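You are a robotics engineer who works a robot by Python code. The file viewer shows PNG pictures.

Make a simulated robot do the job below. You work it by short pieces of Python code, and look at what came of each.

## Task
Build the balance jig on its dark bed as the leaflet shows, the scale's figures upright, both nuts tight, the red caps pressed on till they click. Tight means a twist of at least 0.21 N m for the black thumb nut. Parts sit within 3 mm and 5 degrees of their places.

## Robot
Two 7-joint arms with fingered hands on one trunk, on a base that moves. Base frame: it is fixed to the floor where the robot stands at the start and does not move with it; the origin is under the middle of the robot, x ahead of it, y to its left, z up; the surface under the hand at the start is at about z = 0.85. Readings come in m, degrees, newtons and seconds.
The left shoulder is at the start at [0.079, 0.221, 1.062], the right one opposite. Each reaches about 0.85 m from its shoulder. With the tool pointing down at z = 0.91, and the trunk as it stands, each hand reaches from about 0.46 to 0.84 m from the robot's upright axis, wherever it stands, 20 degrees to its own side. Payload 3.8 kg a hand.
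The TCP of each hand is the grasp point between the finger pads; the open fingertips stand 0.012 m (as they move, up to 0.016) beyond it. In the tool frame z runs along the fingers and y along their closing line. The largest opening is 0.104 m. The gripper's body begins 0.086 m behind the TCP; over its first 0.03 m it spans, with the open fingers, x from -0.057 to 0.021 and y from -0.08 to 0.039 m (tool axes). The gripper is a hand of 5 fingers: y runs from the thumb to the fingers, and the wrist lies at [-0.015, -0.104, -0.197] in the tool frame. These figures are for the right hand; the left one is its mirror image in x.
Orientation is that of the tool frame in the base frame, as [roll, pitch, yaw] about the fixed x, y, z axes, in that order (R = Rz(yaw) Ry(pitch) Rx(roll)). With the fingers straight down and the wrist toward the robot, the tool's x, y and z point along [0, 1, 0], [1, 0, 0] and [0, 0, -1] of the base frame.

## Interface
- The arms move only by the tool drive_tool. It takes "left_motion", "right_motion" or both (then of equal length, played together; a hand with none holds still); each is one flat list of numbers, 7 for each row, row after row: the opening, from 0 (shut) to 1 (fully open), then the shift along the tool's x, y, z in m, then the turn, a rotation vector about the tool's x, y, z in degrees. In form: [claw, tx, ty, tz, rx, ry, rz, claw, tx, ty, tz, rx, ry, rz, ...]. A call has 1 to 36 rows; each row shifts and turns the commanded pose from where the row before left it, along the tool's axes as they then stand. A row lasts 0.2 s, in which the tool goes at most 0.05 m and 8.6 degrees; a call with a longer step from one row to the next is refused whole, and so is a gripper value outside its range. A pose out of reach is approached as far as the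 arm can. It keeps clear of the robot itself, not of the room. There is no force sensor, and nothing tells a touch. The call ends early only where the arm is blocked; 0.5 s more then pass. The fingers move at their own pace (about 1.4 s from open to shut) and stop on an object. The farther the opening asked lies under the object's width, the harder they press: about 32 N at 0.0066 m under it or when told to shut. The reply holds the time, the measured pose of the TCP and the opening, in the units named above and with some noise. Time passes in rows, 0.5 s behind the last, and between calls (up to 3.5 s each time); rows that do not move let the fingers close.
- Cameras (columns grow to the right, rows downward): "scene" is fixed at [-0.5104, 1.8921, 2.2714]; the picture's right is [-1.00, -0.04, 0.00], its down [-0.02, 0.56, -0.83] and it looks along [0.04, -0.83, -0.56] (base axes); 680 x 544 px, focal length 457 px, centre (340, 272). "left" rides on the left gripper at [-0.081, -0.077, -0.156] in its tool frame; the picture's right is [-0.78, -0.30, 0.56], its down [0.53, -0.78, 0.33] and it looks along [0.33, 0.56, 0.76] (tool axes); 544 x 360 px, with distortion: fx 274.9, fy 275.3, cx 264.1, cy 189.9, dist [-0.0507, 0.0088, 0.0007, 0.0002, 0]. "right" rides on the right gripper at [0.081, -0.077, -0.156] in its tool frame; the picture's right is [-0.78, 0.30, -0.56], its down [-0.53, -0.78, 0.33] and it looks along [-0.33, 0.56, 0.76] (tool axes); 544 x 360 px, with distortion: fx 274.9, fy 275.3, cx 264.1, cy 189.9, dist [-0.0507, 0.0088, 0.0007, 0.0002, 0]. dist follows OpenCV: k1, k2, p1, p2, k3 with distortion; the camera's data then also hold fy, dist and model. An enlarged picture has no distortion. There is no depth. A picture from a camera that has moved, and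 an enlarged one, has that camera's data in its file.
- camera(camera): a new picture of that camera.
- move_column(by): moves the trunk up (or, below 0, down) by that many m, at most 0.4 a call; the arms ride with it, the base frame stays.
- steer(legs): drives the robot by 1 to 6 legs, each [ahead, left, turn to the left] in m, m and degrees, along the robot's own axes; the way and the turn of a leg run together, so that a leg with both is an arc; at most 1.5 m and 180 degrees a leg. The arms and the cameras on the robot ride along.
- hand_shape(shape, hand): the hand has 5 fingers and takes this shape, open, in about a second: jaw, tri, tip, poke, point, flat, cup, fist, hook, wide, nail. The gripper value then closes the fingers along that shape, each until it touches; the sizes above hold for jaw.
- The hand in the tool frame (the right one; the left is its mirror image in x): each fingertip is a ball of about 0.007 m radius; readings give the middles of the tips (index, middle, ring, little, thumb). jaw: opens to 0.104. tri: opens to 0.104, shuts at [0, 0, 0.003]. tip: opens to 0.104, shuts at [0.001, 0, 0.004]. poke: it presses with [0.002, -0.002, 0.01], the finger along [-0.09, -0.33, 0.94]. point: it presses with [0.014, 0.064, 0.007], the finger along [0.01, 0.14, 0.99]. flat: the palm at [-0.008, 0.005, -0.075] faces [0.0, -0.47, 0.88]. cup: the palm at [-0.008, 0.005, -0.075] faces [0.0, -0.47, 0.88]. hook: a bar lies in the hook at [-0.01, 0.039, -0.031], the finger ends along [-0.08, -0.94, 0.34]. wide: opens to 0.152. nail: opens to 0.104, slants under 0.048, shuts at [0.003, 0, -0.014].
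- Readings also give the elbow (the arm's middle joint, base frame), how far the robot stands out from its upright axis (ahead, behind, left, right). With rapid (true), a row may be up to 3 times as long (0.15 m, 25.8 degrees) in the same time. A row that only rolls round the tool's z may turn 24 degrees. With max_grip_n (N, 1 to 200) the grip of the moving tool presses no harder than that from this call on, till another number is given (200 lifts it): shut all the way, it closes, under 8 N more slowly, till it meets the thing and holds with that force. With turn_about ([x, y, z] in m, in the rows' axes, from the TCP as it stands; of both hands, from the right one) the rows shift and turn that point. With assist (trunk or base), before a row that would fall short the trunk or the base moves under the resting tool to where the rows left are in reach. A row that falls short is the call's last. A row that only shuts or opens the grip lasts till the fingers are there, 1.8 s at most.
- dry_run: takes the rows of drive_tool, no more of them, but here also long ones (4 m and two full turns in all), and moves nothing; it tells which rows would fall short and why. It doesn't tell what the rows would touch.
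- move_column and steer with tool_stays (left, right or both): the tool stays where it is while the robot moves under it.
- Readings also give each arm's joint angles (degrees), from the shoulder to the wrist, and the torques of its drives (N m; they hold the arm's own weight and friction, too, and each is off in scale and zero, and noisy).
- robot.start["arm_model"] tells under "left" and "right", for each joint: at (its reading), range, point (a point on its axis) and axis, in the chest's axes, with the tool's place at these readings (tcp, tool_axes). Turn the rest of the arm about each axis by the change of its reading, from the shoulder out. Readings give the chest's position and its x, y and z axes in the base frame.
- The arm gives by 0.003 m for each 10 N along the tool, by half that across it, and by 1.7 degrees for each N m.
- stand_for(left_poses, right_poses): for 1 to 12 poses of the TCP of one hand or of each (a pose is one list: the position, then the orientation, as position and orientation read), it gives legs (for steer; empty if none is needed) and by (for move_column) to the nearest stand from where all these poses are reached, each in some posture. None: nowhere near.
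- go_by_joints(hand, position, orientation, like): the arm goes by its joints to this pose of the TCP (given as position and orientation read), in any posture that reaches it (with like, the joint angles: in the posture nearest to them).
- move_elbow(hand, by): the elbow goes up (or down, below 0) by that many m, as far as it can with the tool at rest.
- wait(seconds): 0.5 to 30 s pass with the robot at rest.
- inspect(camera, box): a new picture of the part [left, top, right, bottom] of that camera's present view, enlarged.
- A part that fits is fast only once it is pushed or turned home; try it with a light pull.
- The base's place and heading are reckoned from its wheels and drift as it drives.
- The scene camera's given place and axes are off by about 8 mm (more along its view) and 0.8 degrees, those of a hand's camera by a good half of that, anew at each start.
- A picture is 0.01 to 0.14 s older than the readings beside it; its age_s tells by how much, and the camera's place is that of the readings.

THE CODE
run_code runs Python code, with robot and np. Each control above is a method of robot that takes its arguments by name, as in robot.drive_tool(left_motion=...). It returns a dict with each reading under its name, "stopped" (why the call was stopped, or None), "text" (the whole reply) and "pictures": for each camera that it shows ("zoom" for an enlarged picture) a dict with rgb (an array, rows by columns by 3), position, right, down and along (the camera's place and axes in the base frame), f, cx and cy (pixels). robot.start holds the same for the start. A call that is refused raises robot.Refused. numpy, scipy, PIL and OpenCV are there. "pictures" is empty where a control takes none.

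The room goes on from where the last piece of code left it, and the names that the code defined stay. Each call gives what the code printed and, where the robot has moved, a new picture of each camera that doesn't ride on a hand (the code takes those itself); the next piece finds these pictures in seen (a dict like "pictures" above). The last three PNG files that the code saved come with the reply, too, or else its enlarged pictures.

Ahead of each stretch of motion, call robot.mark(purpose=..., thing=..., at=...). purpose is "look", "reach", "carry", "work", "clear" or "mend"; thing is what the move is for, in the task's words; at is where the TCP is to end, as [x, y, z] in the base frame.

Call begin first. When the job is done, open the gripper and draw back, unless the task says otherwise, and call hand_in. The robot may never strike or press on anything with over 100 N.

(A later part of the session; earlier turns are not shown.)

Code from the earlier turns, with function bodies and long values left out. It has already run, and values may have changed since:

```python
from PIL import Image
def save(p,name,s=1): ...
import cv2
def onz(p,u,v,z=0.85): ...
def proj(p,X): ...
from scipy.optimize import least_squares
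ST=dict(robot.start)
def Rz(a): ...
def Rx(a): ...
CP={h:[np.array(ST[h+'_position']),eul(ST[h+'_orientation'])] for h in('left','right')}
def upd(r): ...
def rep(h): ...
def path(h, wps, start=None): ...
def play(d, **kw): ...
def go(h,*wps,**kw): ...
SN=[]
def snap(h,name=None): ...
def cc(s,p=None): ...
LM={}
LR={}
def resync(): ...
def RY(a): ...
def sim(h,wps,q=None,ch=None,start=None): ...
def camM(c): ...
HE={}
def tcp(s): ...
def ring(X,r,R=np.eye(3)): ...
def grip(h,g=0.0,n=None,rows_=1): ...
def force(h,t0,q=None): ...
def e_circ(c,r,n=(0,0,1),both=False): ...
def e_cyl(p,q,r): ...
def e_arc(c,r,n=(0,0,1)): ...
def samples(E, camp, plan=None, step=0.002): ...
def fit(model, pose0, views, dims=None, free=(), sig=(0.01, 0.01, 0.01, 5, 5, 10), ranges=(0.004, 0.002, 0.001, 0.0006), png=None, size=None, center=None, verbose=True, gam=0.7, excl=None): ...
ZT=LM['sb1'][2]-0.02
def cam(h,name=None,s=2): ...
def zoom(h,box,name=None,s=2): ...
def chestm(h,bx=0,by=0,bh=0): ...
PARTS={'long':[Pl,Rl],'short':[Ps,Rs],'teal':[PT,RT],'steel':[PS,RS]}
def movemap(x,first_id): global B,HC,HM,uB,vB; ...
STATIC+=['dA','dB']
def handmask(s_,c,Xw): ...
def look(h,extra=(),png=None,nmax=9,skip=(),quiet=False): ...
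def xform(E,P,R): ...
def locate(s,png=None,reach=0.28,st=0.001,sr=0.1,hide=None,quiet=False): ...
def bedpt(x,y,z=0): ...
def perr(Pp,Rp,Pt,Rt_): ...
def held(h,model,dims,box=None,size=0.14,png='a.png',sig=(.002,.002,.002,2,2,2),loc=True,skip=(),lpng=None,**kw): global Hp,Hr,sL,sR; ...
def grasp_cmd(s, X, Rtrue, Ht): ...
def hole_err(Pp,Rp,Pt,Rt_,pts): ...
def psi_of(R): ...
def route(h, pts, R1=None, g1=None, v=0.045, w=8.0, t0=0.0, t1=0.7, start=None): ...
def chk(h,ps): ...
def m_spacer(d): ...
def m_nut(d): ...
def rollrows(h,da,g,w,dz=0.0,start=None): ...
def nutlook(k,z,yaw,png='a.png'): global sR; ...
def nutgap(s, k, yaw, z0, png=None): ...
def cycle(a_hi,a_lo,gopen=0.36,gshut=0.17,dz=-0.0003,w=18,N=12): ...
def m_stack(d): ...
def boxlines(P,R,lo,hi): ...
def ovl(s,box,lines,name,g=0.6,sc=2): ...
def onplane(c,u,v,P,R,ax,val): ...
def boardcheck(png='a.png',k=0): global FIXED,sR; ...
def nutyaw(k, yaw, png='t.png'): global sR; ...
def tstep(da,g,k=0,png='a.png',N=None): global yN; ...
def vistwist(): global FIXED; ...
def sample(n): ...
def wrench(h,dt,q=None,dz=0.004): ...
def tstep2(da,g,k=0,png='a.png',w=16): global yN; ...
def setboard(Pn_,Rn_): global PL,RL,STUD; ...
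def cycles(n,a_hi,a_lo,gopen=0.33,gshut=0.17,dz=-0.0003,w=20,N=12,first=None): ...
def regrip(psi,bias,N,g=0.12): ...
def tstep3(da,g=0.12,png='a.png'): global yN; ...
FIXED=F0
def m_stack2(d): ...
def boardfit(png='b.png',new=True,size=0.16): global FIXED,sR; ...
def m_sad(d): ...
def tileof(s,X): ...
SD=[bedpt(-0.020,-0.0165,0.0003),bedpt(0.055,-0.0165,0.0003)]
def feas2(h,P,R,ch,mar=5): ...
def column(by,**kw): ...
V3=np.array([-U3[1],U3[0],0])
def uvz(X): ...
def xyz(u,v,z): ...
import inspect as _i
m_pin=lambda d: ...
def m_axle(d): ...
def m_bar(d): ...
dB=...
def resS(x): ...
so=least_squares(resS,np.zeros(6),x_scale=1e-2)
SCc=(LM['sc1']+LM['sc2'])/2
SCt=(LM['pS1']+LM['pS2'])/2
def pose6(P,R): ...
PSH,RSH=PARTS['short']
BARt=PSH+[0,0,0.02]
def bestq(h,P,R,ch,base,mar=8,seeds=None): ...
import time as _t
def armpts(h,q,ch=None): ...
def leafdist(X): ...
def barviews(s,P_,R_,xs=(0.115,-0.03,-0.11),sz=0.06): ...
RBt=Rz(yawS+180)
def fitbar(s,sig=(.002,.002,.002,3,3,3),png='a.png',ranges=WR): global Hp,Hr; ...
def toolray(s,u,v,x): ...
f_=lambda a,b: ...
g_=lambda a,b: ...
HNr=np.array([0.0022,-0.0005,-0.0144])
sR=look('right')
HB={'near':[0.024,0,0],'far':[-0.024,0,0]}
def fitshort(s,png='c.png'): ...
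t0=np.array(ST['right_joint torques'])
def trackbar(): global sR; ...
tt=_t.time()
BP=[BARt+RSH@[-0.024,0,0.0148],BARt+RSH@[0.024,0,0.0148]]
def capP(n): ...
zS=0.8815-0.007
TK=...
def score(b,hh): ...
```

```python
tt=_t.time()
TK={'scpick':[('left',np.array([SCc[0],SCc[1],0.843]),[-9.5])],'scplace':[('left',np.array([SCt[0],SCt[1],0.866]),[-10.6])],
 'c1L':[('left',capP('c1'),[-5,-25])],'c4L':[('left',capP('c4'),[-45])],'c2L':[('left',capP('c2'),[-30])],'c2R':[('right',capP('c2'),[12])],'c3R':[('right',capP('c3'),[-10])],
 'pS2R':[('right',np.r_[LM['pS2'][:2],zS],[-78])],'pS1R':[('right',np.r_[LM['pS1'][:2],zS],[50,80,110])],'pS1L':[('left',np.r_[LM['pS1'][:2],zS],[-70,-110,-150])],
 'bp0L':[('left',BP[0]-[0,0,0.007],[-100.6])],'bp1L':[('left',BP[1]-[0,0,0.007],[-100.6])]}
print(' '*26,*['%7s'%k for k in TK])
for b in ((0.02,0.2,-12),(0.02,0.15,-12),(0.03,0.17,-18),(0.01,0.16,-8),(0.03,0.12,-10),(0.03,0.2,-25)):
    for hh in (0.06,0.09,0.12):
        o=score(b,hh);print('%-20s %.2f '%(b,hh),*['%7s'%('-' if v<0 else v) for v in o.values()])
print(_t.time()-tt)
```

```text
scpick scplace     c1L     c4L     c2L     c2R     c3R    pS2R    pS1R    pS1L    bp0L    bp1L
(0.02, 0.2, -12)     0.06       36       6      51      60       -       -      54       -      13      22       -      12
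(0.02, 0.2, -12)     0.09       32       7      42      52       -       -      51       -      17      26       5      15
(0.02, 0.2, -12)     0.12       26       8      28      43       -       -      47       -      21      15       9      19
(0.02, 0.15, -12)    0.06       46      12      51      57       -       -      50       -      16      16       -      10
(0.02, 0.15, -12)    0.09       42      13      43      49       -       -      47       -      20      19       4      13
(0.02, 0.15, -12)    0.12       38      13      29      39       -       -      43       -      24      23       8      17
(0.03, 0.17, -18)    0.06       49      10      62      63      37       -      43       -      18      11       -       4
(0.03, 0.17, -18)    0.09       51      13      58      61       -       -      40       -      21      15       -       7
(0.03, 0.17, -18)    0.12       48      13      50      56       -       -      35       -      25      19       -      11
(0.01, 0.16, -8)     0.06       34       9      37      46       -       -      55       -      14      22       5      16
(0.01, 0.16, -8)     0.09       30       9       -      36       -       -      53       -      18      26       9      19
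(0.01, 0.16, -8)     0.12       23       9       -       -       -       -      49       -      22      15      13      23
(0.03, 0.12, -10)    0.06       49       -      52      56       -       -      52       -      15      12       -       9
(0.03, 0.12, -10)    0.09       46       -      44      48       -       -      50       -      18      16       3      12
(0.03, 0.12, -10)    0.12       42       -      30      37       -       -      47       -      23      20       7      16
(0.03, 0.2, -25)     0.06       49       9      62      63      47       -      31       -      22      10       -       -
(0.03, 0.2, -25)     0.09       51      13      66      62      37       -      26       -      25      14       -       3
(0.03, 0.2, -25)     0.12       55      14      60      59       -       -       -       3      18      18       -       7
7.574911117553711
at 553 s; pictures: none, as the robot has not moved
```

```python
go('right',dict(d=[0,0,-0.0013],n=1),dict(g=0.27,jump=True,n=1))
P0=CP['right'][0]
robot.mark(purpose='clear',thing='white cross bar',at=list(P0+[0,0,0.06]))
go('right',dict(d=[0.003,0,0.06],n=3))
sR=look('right',quiet=True);P,R=tcp(sR)
Hp,Hr=R.T@(BARt-[0,0.0014,0]-P),R.T@RBt
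Pp,Rp=trackbar()
sS=snap('scene');sS['d']=so.x.copy()
t=zoom('scene',[160,350,340,494]);c=cc(sS,t)
im=(255*(cv2.resize(t['rgb'],None,fx=2,fy=2,interpolation=cv2.INTER_CUBIC)/255.)**0.6).astype(np.uint8)
for r_,col in((0.3,(255,0,0)),(0.35,(0,255,255))):
    cv2.polylines(im,[np.round(((proj(c,ring(np.array([0.04,0.279,0.05]),r_))+.5)*2-.5)*16).astype(np.int32)],False,col,1,cv2.LINE_AA,4)
Image.fromarray(im).save('c.png');cB=c
```

```text
right t 555.1 P [0.3666 0.2301 0.887 ] o [179.1, 0.7, 169.7] err mm [-0.2  2.1  2.1] deg [ 0.3 -0.  -0.1] w 0.0268 q [49.0, 56.0, -54.0, 138.0, 73.0, -65.0, -10.0]
right t 556.7 P [0.3713 0.2272 0.9461] o [179.2, 0.7, 169.7] err mm [ 1.5 -0.8  1.2] deg [ 0.2  0.  -0.1] w 0.0268 q [57.0, 55.0, -50.0, 138.0, 82.0, -72.0, -7.0]
in hand [ 6.9 -1.6 54. ] [-178.89    0.49    0.7 ] world [  0.23   0.19 169.  ] [[0.0014, 0.0208, -0.0129], [-0.009, -0.0033, -0.0465]] [0.0018, -0.0219, -0.0147]
fit P [0.3649 0.2283 0.8716] rpy [  0.06  -0.06 -10.5 ] moved mm [ 0.5 -1.  -0.1] deg [ 0.2 -0.1 -0.3] sd [0.09 0.06 0.25] [0.07 0.11 0.04] {}
ERR mm [ 0.  -0.3  0.7] deg [-0.31 -0.07 -0.5 ]
   near err mm [ 0.1 -0.1  0.7]
   far err mm [-0.  -0.5  0.8]
at 557 s; pictures: scene, a.png, b.png, c.png
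```

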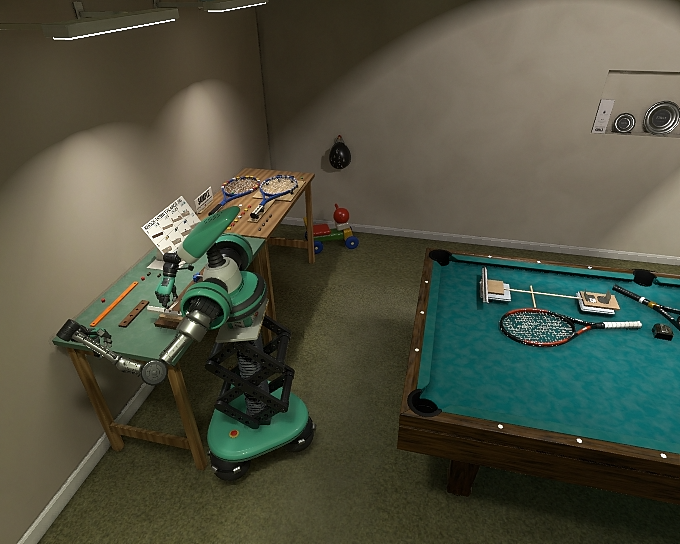

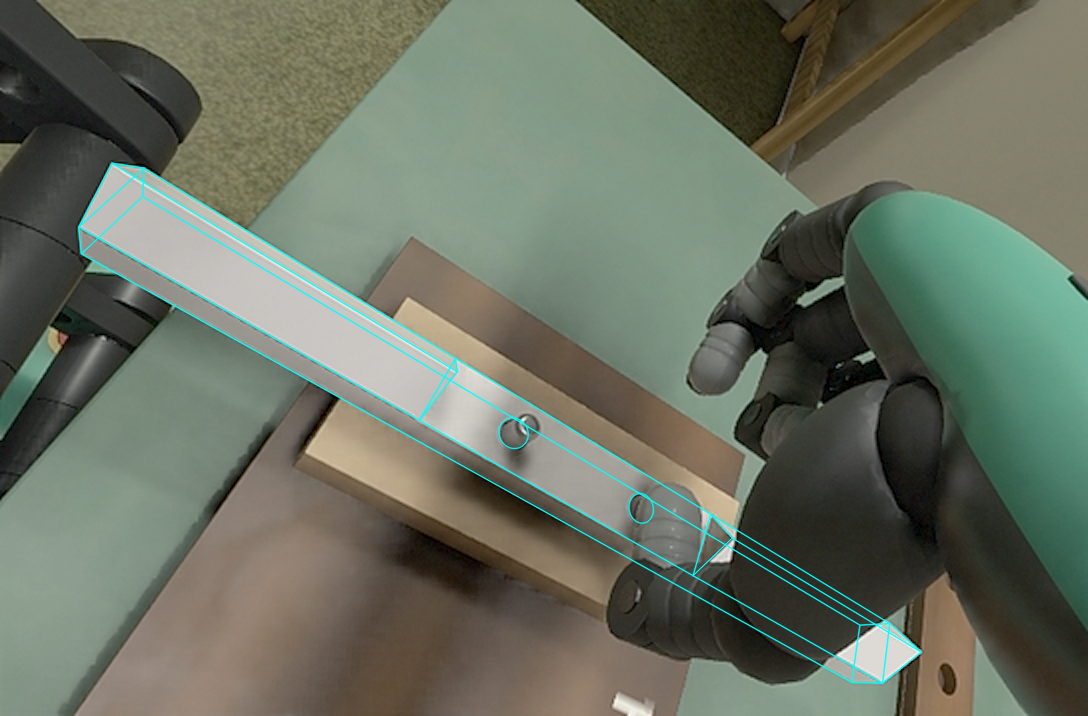

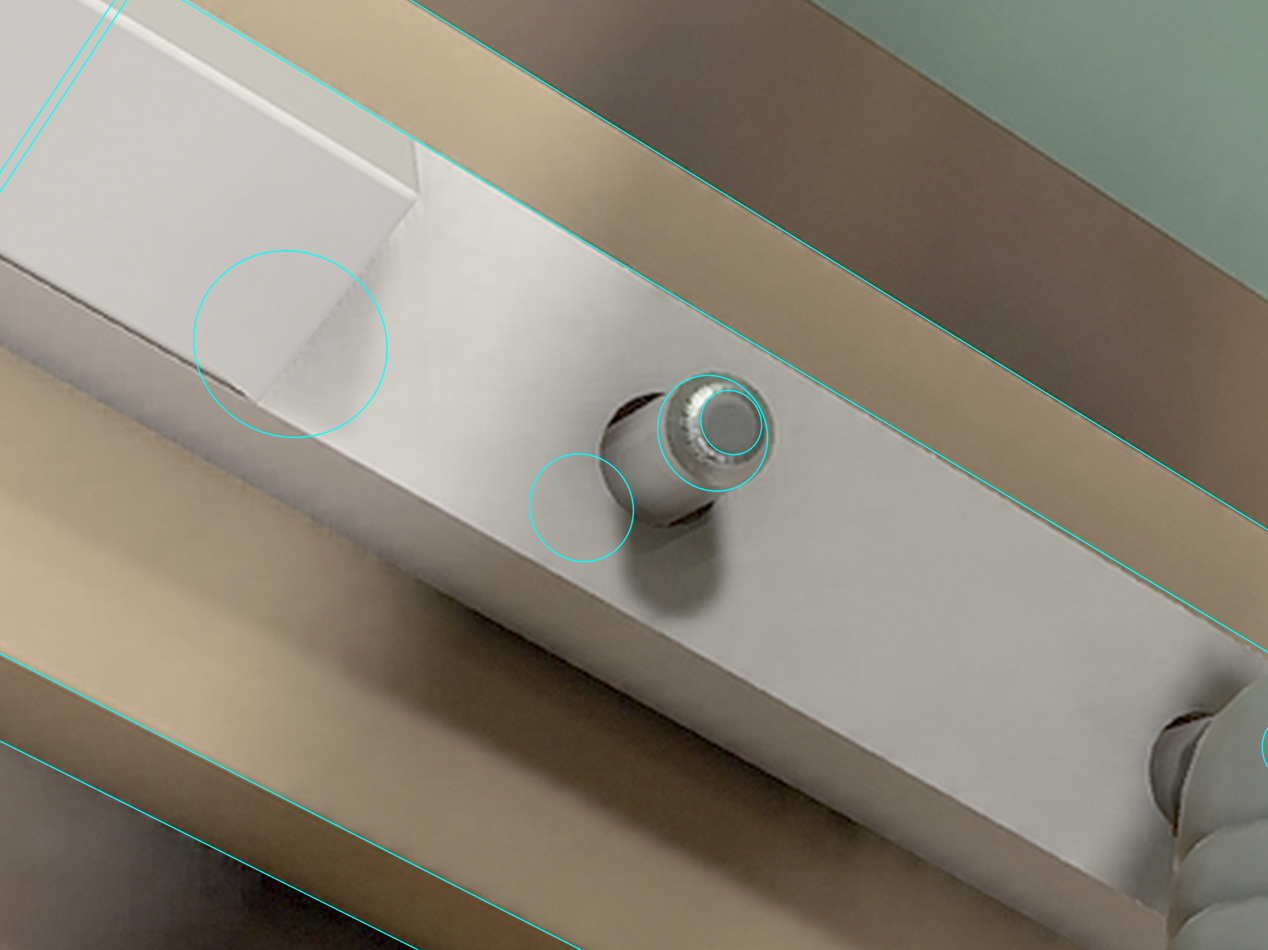

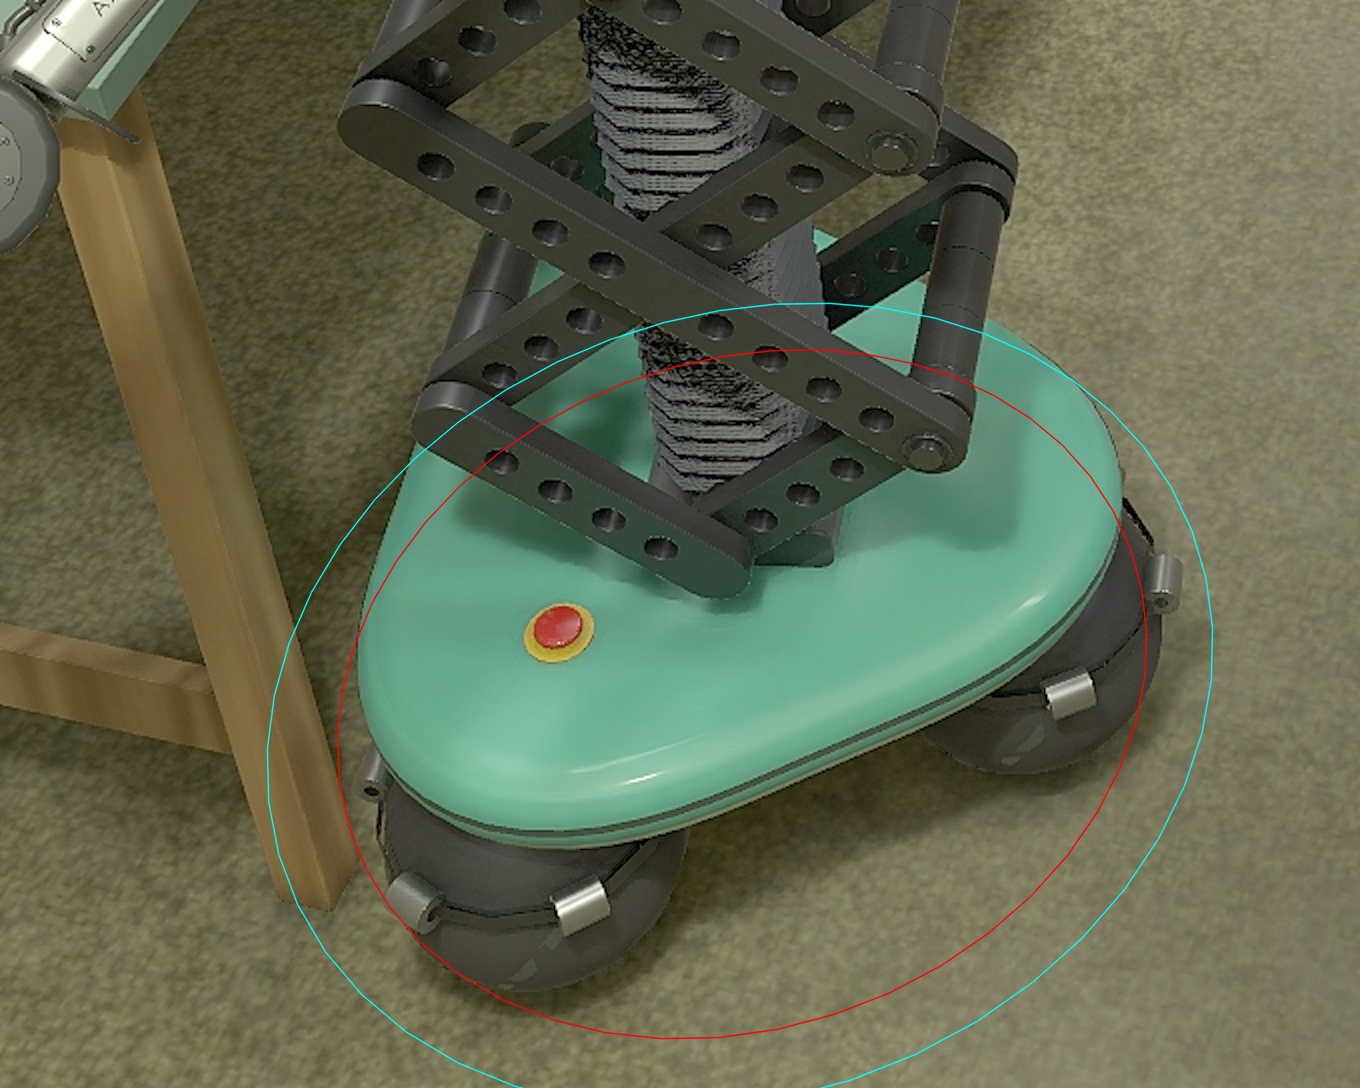

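```python
PARTS['short']=(np.array([0.3646,0.2283,0.8717]),Rz(-10.3));PSH,RSH=PARTS['short'];PARTS['bar']=(PSH+[0,0,0.02],Rz(169.3));FIXED['bar']=(m_bar,dB)
leg=np.array([onz(cB,a/2,b/2,0) for a,b in((333,910),(357,868),(283,900))]);print(leg[:,:2])
print('wheel',onz(cB,535/2,860/2,0.1),onz(cB,1035/2,650/2,0.1))
b0=np.array([0.0404,0.279,-0.2])
def arcleg(b0,b1):
    th=np.radians(b1[2]-b0[2]);d=Rz(-b0[2])[:2,:2]@(np.array(b1[:2])-b0[:2]);M=np.array([[np.sin(th),np.cos(th)-1],[1-np.cos(th),np.sin(th)]])/th
    return np.linalg.solve(M,d),d
for b1 in ((0.025,0.19,-23),(0.015,0.185,-24),(0.01,0.19,-25)):
    v,d=arcleg(b0,b1);o=[]
    for t_ in np.linspace(0,1,6):
        p=b0[:2]+t_*(np.array(b1[:2])-b0[:2]);a=np.radians(b0[2]+t_*(b1[2]-b0[2])+60);w=p+0.22*np.array([np.cos(a),np.sin(a)])
        o.append(min(np.linalg.norm(w-(leg[0,:2]+(leg[1,:2]-leg[0,:2])*s_)) for s_ in(0,.5,1))-0.125)
    print(b1,v,d,np.round(o,3))
print(ST['left_position'],ST['right_position'],ST['left_elbow'],ST['right_elbow'])
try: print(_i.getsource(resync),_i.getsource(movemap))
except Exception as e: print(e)
```

```text
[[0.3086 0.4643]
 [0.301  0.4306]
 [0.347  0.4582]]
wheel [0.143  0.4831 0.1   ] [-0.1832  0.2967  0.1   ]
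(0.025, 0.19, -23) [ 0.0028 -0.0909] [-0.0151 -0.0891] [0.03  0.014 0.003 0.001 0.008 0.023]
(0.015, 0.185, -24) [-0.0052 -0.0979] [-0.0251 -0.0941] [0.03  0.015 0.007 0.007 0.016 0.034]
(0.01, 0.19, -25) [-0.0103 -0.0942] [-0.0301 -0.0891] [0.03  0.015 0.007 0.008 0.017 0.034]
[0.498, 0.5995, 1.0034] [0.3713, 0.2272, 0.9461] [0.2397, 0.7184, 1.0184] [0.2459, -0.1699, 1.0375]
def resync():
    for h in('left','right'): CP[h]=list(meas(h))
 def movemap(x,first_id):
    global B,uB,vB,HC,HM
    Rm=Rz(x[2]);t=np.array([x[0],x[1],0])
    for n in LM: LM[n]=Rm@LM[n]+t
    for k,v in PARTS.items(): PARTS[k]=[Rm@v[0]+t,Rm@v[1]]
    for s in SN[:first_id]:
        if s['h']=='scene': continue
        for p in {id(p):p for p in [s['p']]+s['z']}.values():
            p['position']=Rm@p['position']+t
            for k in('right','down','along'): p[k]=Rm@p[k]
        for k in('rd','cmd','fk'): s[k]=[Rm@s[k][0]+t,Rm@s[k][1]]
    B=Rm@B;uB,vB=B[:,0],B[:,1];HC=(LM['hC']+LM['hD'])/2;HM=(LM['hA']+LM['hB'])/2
at 557 s; pictures: none, as the robot has not moved
```

```python
def m_cap(d): return e_circ([0,0,d['h']],d['r']-0.0003)+e_arc([0,0,0],d['r'])+e_cyl([0,0,0.001],[0,0,d['h']-0.001],d['r'])
dC=dict(h=0.014,r=0.00875);print(LR['c3'],LM['c3'])
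Xc=np.r_[LM['c3'][:2],ZT];Rg=RY(0)@Rx(0.5)
Pc,Rc=grasp_cmd(sR,Xc+[0,0,0.007+0.022],Rg,HNr)
robot.mark(purpose='reach',thing='red cap',at=list(Pc-[0,0,0.022]))
ps=route('right',[(np.array([0.46,0.15,0.95]),58),(np.array([0.62,-0.04,0.92]),14),(Pc,psi_of(Rc))],R1=Rc,g1=0.275)
if chk('right',ps+path('right',[dict(d=[0,0,-0.024],n=2)],start=ps[-1])):
    play({'right':ps})
    sR=look('right');save(sR['p'],'b.png',2);P,R=tcp(sR)
    Pb,Rb,dC2=fit(m_cap,(Xc,np.eye(3)),[sR],dC,free=('r','h'),sig=(.002,.002,.0002,.1,.1,.1),ranges=(0.003,0.002,0.001,0.0006),png='a.png',excl=handmask,size=0.04)
    print(R.T@(Pb-P)*1000,ST['right_fingertips'])
```

```text
0.009 [ 0.6738 -0.114   0.8638]
14 rows: every row is in reach
right 
right t 559.7 P [ 0.6724 -0.1156  0.8617] o [-179.2, -0.4, 90.3] err mm [-1.   0.3 -1.1] deg [0.4 0.  0.2] w 0.0277 q [58.0, 56.0, -45.0, 77.0, 60.0, -59.0, 14.0]
snap 303 right used {'sc2': 0.02} not [] 
   tcp [ 0.6733 -0.1147  0.8608] -cmd mm [-0.2  1.2 -2. ] deg [0.46 0.09 0.18] -rd [ 0.9  0.9 -0.9]
fit P [ 0.6738 -0.1146  0.8497] rpy [-0.  0.  0.] moved mm [ 0.  -0.7  0. ] deg [-0.  0.  0.] sd [0.09 0.08 0.12] [0.06 0.06 0.06] {'r': np.float64(9.2), 'h': np.float64(14.0)}
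[-0.0403  0.7518 11.0543] [[0.0022, 0.0224, -0.013], [-0.009, -0.0033, -0.0465], [-0.0246, -0.0073, -0.0545], [-0.0372, -0.0077, -0.0615], [0.0018, -0.0219, -0.0147]]
at 560 s; pictures: scene, b.png, a.png
```

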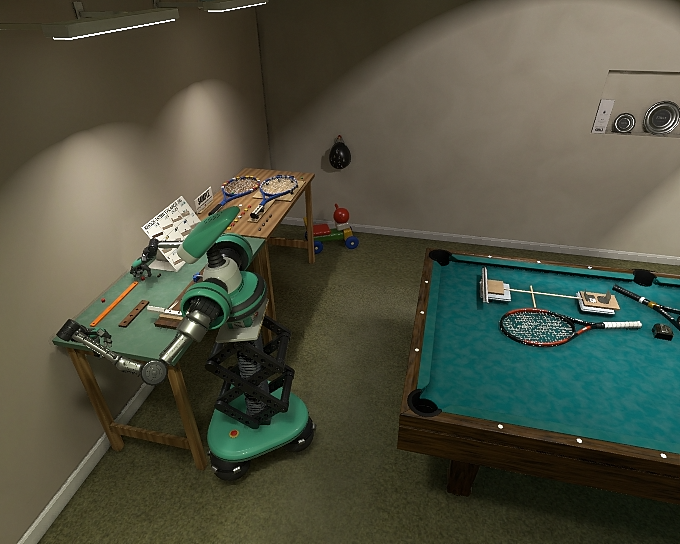

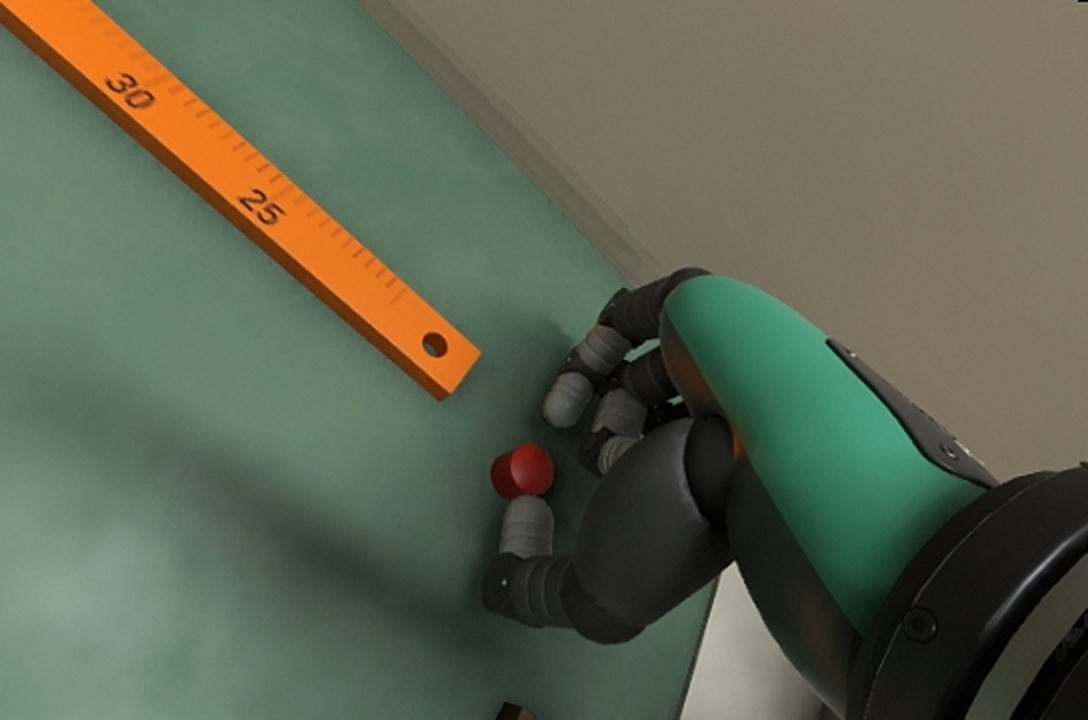

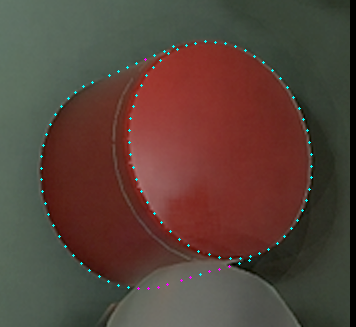

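```python
dC=dict(h=0.014,r=0.0091)
Pb[2]=ZT
Pc,Rc=grasp_cmd(sR,Pb+[0,0,0.0055],Rg,HNr)
go('right',dict(P=Pc,R=Rc,n=3))
sR=look('right',skip=('c3',));P,R=tcp(sR)
Pb2,_,_=fit(m_cap,(Pb,np.eye(3)),[sR],dC,sig=(.002,.002,.0002,.1,.1,.1),ranges=(0.003,0.002,0.001,0.0006),png='a.png',excl=handmask,size=0.04)
tips=np.array(ST['right_fingertips'])[[0,4]];print(R.T@(Pb2-P)*1000,tips*1000)
```

```text
right t 560.7 P [ 0.6747 -0.1168  0.8426] o [-179.8, -0.1, 89.8] err mm [ 0.3  1.3 -0.2] deg [ 0.6 -0.2 -0. ] w 0.0282 q [57.0, 55.0, -46.0, 76.0, 58.0, -56.0, 14.0]
snap 304 right used {'sc2': 0.02} not [] 
   tcp [ 0.6746 -0.1158  0.8432] -cmd mm [0.2 2.2 0.4] deg [ 0.5  -0.18 -0.02] -rd [-0.1  1.   0.6]
fit P [ 0.6738 -0.1143  0.8497] rpy [ 0. -0. -0.] moved mm [-0.1  0.3  0. ] deg [ 0. -0. -0.] sd [0.07 0.07 0.12] [0.06 0.06 0.06] {}
[ 1.4992 -0.8338 -6.4721] [[  1.3  20.9 -13.5]
 [  1.8 -21.9 -14.7]]
at 561 s; pictures: scene, a.png
```

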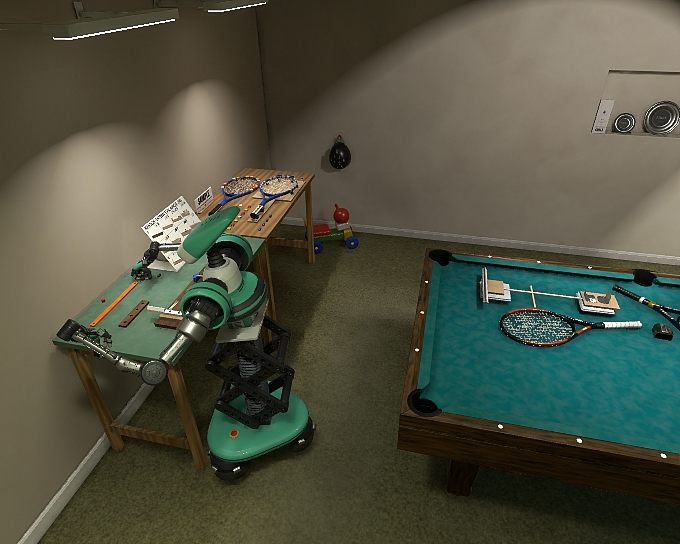

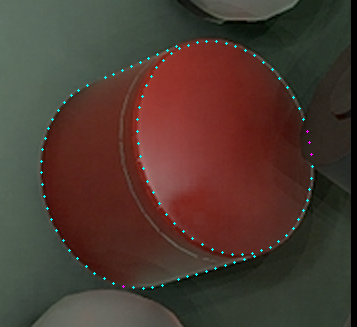

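```python
grip('right',0.0,6,rows_=2)
sR=look('right',skip=('c3',),quiet=True);P,R=tcp(sR);Hp,Hr=R.T@(Pb2-P),R.T.copy()
STATIC.remove('c3')
Pp,Rp=held('right',m_cap,dC,size=0.04,loc=False,sig=(.002,.002,.001,4,4,.1),ranges=(0.003,0.002,0.001,0.0006));print(Hp*1000,Hr[:,2],ST['right_fingertips'])
b1=np.array([0.012,0.187,-24.2])
W2=bedpt(-0.03,-0.295,0);W2[2]=0.975;psiW=-18
def to_b0(X,psi): return Rz(b0[2]-b1[2])@(X-[b1[0],b1[1],0])+[b0[0],b0[1],0],psi+b0[2]-b1[2]
W1,psiW1=to_b0(W2,psiW);print(W2,W1,psiW1)
Rw=RY(psiW);p_,M_=HE['right'];Cw=W2+Rw@p_;Mw=Rw@M_;q_=Mw.T@(LM['pS2']-Cw);print('pS2 in picture',264+275*q_[0]/q_[2],190+275*q_[1]/q_[2],np.linalg.norm(q_))
P0=CP['right'][0]
ps=path('right',[dict(d=[0,0,0.018],n=2,ease=False)])
ps+=route('right',[(P0+[-0.03,0.002,0.07],1),(W1,psiW1)],R1=RY(psiW1),start=ps[-1])
chk('right',ps);sim('right',[(p,r) for p,r,g in ps[3::2]+ps[-1:]])
```

```text
right t 561.6 P [ 0.6752 -0.1169  0.8428] o [-179.9, -0.1, 89.7] err mm [0.8 1.2 0. ] deg [ 0.6 -0.3 -0.1] w 0.0153 q [57.0, 55.0, -46.0, 76.0, 58.0, -56.0, 14.0]
snap 306 right used {'sc2': 0.02} not [] 
   tcp [ 0.6749 -0.1158  0.8434] -cmd mm [0.6 2.2 0.6] deg [ 0.52 -0.25 -0.08] -rd [-0.3  1.1  0.6]
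fit P [ 0.6745 -0.114   0.8505] rpy [-0.31 -0.17  0.  ] moved mm [0.8 0.4 0.7] deg [-0.3 -0.2 -0. ] sd [0.24 0.2  0.38] [0.35 0.43 0.06] {}
[ 1.8525 -0.4233 -7.1027] [ 0.0064 -0.0059 -1.    ] [[0.003, 0.0138, -0.0138], [-0.009, -0.0033, -0.0465], [-0.0246, -0.0073, -0.0545], [-0.0372, -0.0077, -0.0615], [0.0024, -0.0164, -0.0147]]
[ 0.2267 -0.3498  0.975 ] [ 0.4548 -0.124   0.975 ] 6.0
pS2 in picture 26.200149484425395 226.54636538834475 0.2506069432893337
9 rows: every row is in reach
right 
[ 0.6346 -0.1161  0.9203] q [57.0, 65.0, -42.0, 90.0, 63.0, -64.0, 17.0] err 0.0000 worst 0.0000 elbow [ 0.21 -0.2   1.07]
[ 0.5649 -0.1177  0.957 ] q [51.0, 82.0, -38.0, 107.0, 74.0, -61.0, 20.0] err 0.0001 worst 0.0001 elbow [ 0.15 -0.23  1.12]
[ 0.49   -0.1216  0.9733] q [47.0, 106.0, -41.0, 121.0, 88.0, -47.0, 20.0] err 0.0001 worst 0.0002 elbow [ 0.07 -0.23  1.21]
[ 0.4548 -0.124   0.975 ] q [49.0, 116.0, -47.0, 126.0, 94.0, -41.0, 16.0] err 0.0001 worst 0.0001 elbow [ 0.04 -0.22  1.24]
at 562 s; pictures: scene, a.png
```

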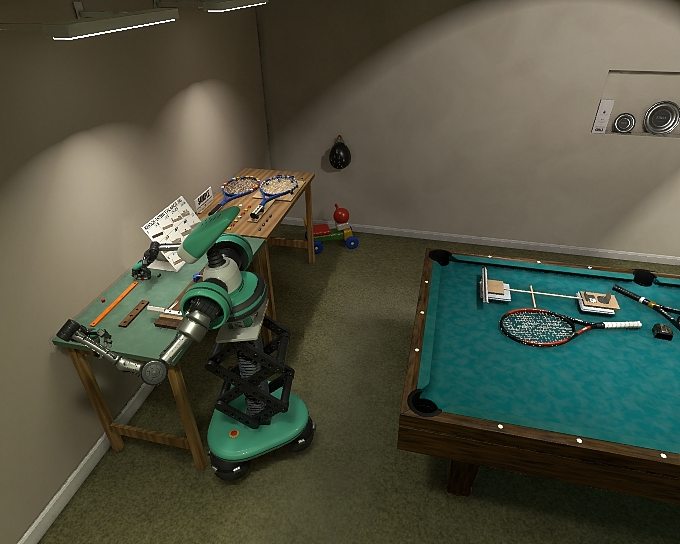

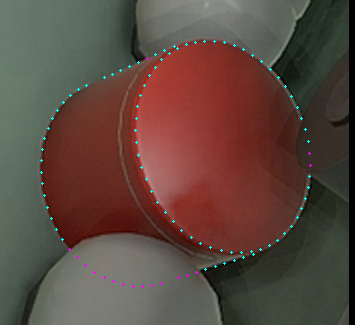

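```python
HpR,HrR=Hp.copy(),Hr.copy()
pL_,ML_=HE['left'];PLp=np.array([SCt[0],SCt[1],0.90])+0.006*V3;CLp=PLp+RY(-10.6)@pL_
for bx,by,ps_ in ((-0.03,-0.26,-18),(-0.03,-0.27,10),(-0.04,-0.28,25),(-0.06,-0.27,10),(-0.06,-0.28,35)):
    W2=bedpt(bx,by,0);W2[2]=0.972;Rw=RY(ps_);Cw=W2+Rw@p_;Mw=Rw@M_;o=[]
    for X in (LM['pS2'],LM['pS2']+0.05*V3): q_=Mw.T@(X-Cw);o.append((round(264+275*q_[0]/q_[2]),round(190+275*q_[1]/q_[2])))
    r=bestq('right',W2,Rw,chestm(0.075,*b1),b1,mar=3)
    print(bx,by,ps_,o,'cam-cam',np.linalg.norm(Cw-CLp).round(3),'view',uvz((LM['pS2']-Cw)/np.linalg.norm(LM['pS2']-Cw)).round(2),None if r is None else (int(r[0]),r[1].round()))
```

```text
-0.03 -0.26 -18 [(81, 243), (-1, 217)] cam-cam 0.139 view [ 0.18  0.05 -0.98] (11, array([107., 107., -93., 132.,  79., -61.,  22.]))
-0.03 -0.27 10 [(105, 174), (61, 125)] cam-cam 0.182 view [ 0.3   0.25 -0.92] (23, array([ 84., 105., -73., 121., 108., -55., -22.]))
-0.04 -0.28 25 [(139, 142), (116, 94)] cam-cam 0.219 view [ 0.35  0.37 -0.86] (30, array([ 115.,  103., -100.,  114.,  113.,  -68.,  -41.]))
-0.06 -0.27 10 [(136, 157), (96, 112)] cam-cam 0.184 view [ 0.4   0.24 -0.88] (19, array([ 84., 112., -74., 125., 111., -54., -26.]))
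-0.06 -0.28 35 [(181, 135), (167, 92)] cam-cam 0.24 view [ 0.4   0.42 -0.81] (31, array([ 115.,  104., -100.,  112.,  118.,  -74.,  -53.]))
at 562 s; pictures: none, as the robot has not moved
```

```python
W2=bedpt(-0.04,-0.268,0);W2[2]=0.975;psiW=3
W1,psiW1=to_b0(W2,psiW);print(W2,W1,psiW1)
robot.mark(purpose='carry',thing='red cap',at=list(W2))
ps=path('right',[dict(d=[0,0,0.018],n=2,ease=False)])
ps+=route('right',[(P0+[-0.03,0.004,0.07],3),(W1,psiW1)],R1=RY(psiW1),start=ps[-1])
if chk('right',ps):
    play({'right':ps});print(ST['right_width'],ST['right_elbow'])
    robot.mark(purpose='reach',thing='orange scale',at=[SCc[0],SCc[1],0.843])
    r=upd(robot.steer(legs=[[-0.028,-0.092,0],[0,0,-24]]));resync()
    print(ST['time'],ST['robot x, y, heading'],ST['right_width']);rep('left');rep('right')
    a_=cam('left');b_=cam('right');Image.fromarray(np.hstack([a_['rgb'],b_['rgb']])).save('a.png')
```

```text
[ 0.2218 -0.3214  0.975 ] [ 0.4388 -0.1001  0.975 ] 27.0
9 rows: every row is in reach
right 
right t 564.5 P [ 0.4399 -0.1015  0.977 ] o [180.0, -0.1, 117.0] err mm [ 1.1 -1.4  2. ] deg [0.1 0.  0. ] w 0.0116 q [55.0, 114.0, -52.0, 125.0, 113.0, -44.0, -17.0]
0.0116 [0.0334, -0.2197, 1.2284]
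567.1 [0.0139, 0.1796, -24.3] 0.0113
left t 567.1 P [0.562  0.2904 1.0045] o [-179.9, 0.0, -24.3] err mm [0. 0. 0.] deg [0. 0. 0.] w 0.0516 q [48.0, 49.0, -7.0, 93.0, 95.0, -114.0, -60.0]
right t 567.1 P [ 0.2217 -0.3233  0.977 ] o [-179.9, -0.1, 92.7] err mm [0. 0. 0.] deg [0. 0. 0.] w 0.0113 q [56.0, 114.0, -52.0, 125.0, 113.0, -44.0, -17.0]
at 567 s; pictures: scene, a.png
```

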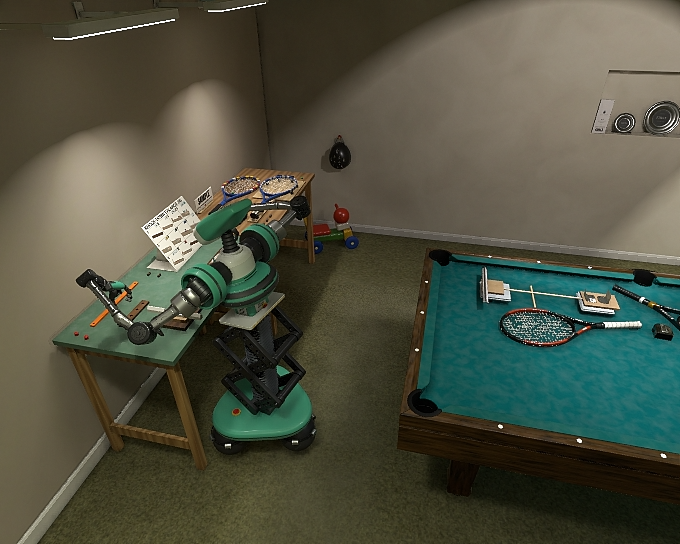

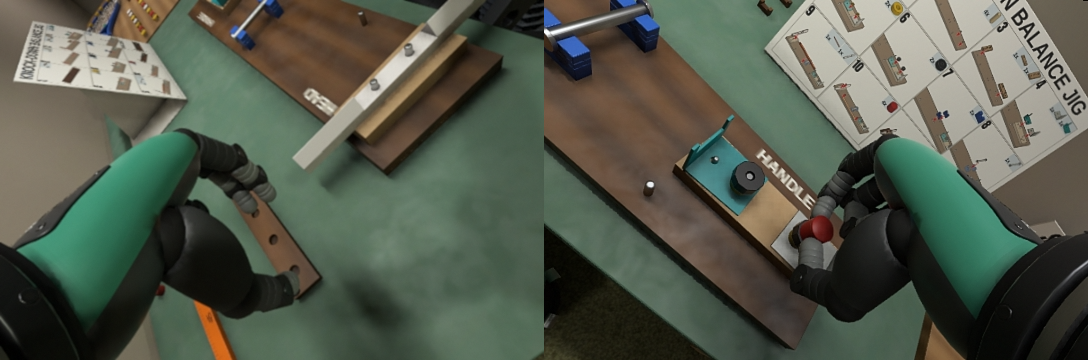

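```python
fid=len(SN);print({n:LR[n] for n in STATIC})
sL=snap('left');sR=snap('right')
def drawmap(s,name):
    c=cc(s);C=c['position'];E=[e for k,(m,d) in FIXED.items() for e in xform(m(d),PARTS[k][0]-C,PARTS[k][1])]
    X,_,_=samples(E,np.zeros(3));X=X+C;q=X-C;dep=q@c['along'];X=X[(dep>0.05)&(np.hypot(q@c['right'],q@c['down'])<1.3*dep)]
    im=cv2.resize(s['p']['rgb'],None,fx=2,fy=2,interpolation=cv2.INTER_CUBIC)
    for u,v in proj(c,X[::2])*2+.5: cv2.circle(im,(int(round(u)),int(round(v))),1,(0,255,255),-1)
    Image.fromarray(im).save(name)
drawmap(sL,'a.png');drawmap(sR,'b.png')
zoom('right',[225,0,425,150],'c.png',2.4);
```

```text
{'c1': 0.009, 'c2': 0.009, 'c4': 0.009, 'sc1': 0.0045, 'sc2': 0.0045, 'pS2': 0.0022, 'pS1': 0.0022}
at 567 s; pictures: a.png, b.png, c.png
```

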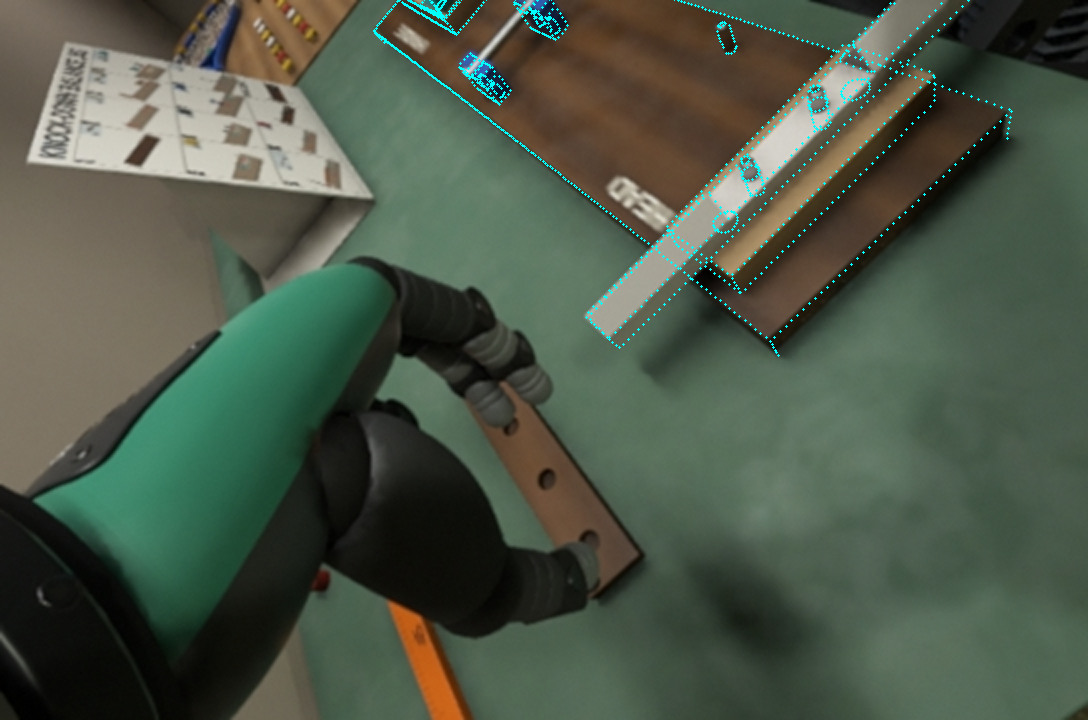

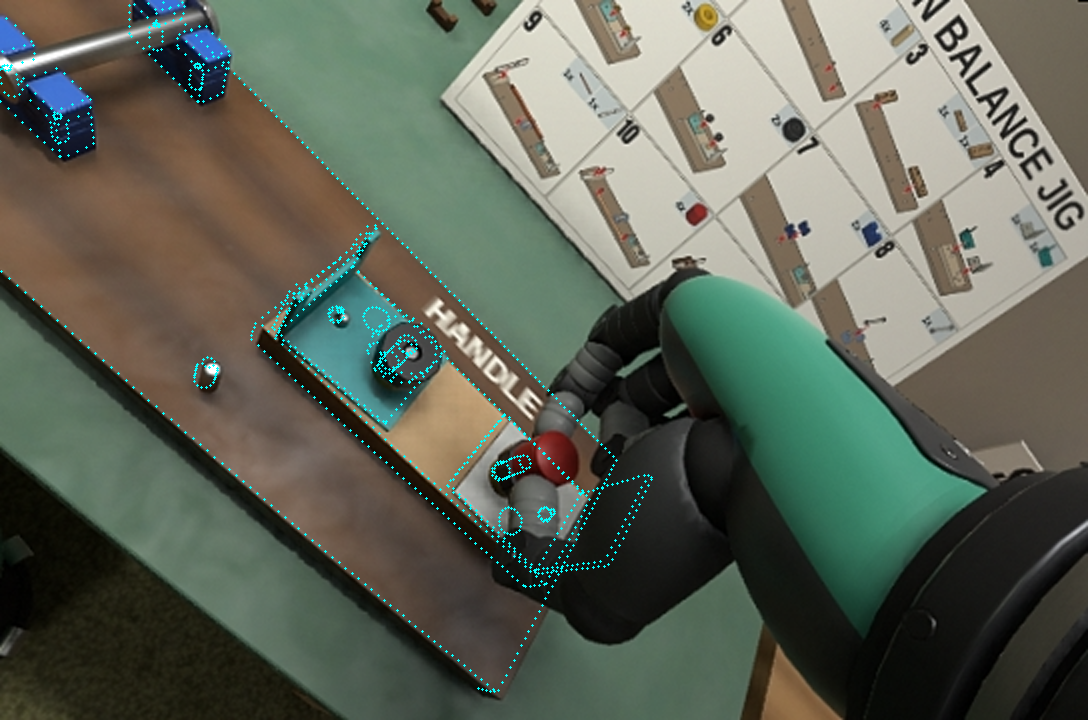

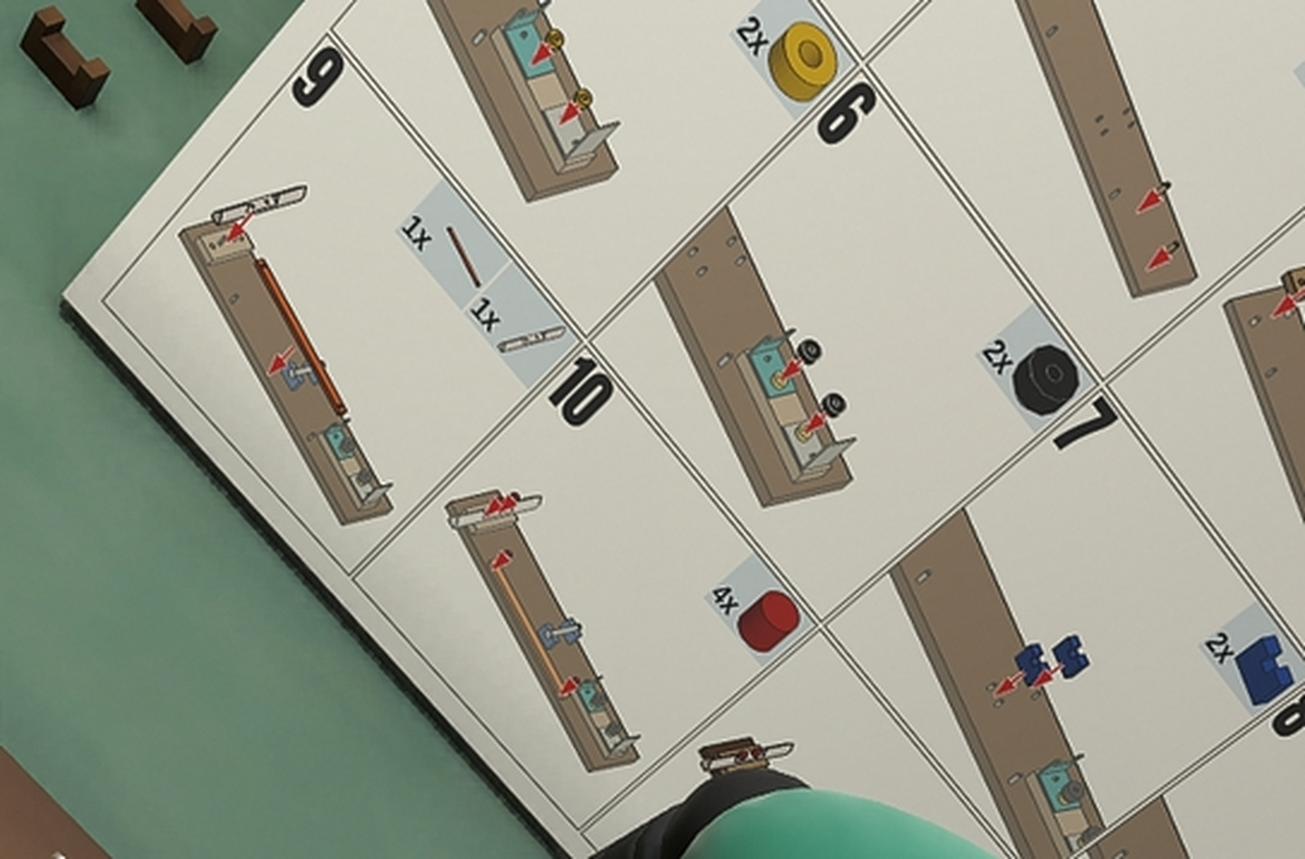

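```python
for k in ('sad1','sad2'): pass
def bedfit(s,reach=0.36):
    C0=cc(s)['position'].copy();M0=camM(cc(s));s['d']=np.zeros(6)
    locate(s,reach=reach,st=0.003,sr=0.3,quiet=True);locate(s,reach=reach,st=0.002,sr=0.2)
    c=cc(s);Rm=M0@camM(c).T   # map -> odometry
    return lambda X:Rm@(X-c['position'])+C0
fL=bedfit(sL,0.40);fR=bedfit(sR,0.30)
pts_={'L':[BARt,LM['pS1'],bedpt(0.08,0.36,0)],'R':[LM['pS2'],PARTS['teal'][0],SD[0]]}
A=np.array(pts_['L']+pts_['R']);Bq=np.array([fL(x) for x in pts_['L']]+[fR(x) for x in pts_['R']]);print((Bq-A)*1000)
so2=least_squares(lambda x:((A[:,:2]@Rz(x[2])[:2,:2].T+x[:2]-Bq[:,:2])/0.001).ravel(),[0,0,0.]);print(so2.x,so2.fun.round(1))
drawmap(sL,'a.png');drawmap(sR,'b.png')
```

```text
located: tcp [0.5627 0.2914 1.0039] shift [0.  0.  0.1] -cmd [ 0.7  1.  -0.6] deg [0.04 0.07 0.19] 4 tiles
  located: tcp [ 0.2229 -0.3209  0.9754] shift [-0.  0. -0.] -cmd [ 1.2  2.4 -1.6] deg [-0.12 -0.35  0.17] 6 tiles
[[-0.3393 -0.2744 -1.2069]
 [-0.8335  0.1027 -0.9645]
 [-0.0986 -0.7763 -1.2313]
 [-1.9573 -3.321   2.0071]
 [-2.0147 -3.4155  1.7378]
 [-1.7878 -3.3705  2.2096]]
[-0.0012 -0.0012 -0.1081] [-0.4 -1.7 -0.1 -1.9 -0.6 -1.3  0.4  1.7  0.4  1.6  0.4  1.6]
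at 567 s; pictures: a.png, b.png
```

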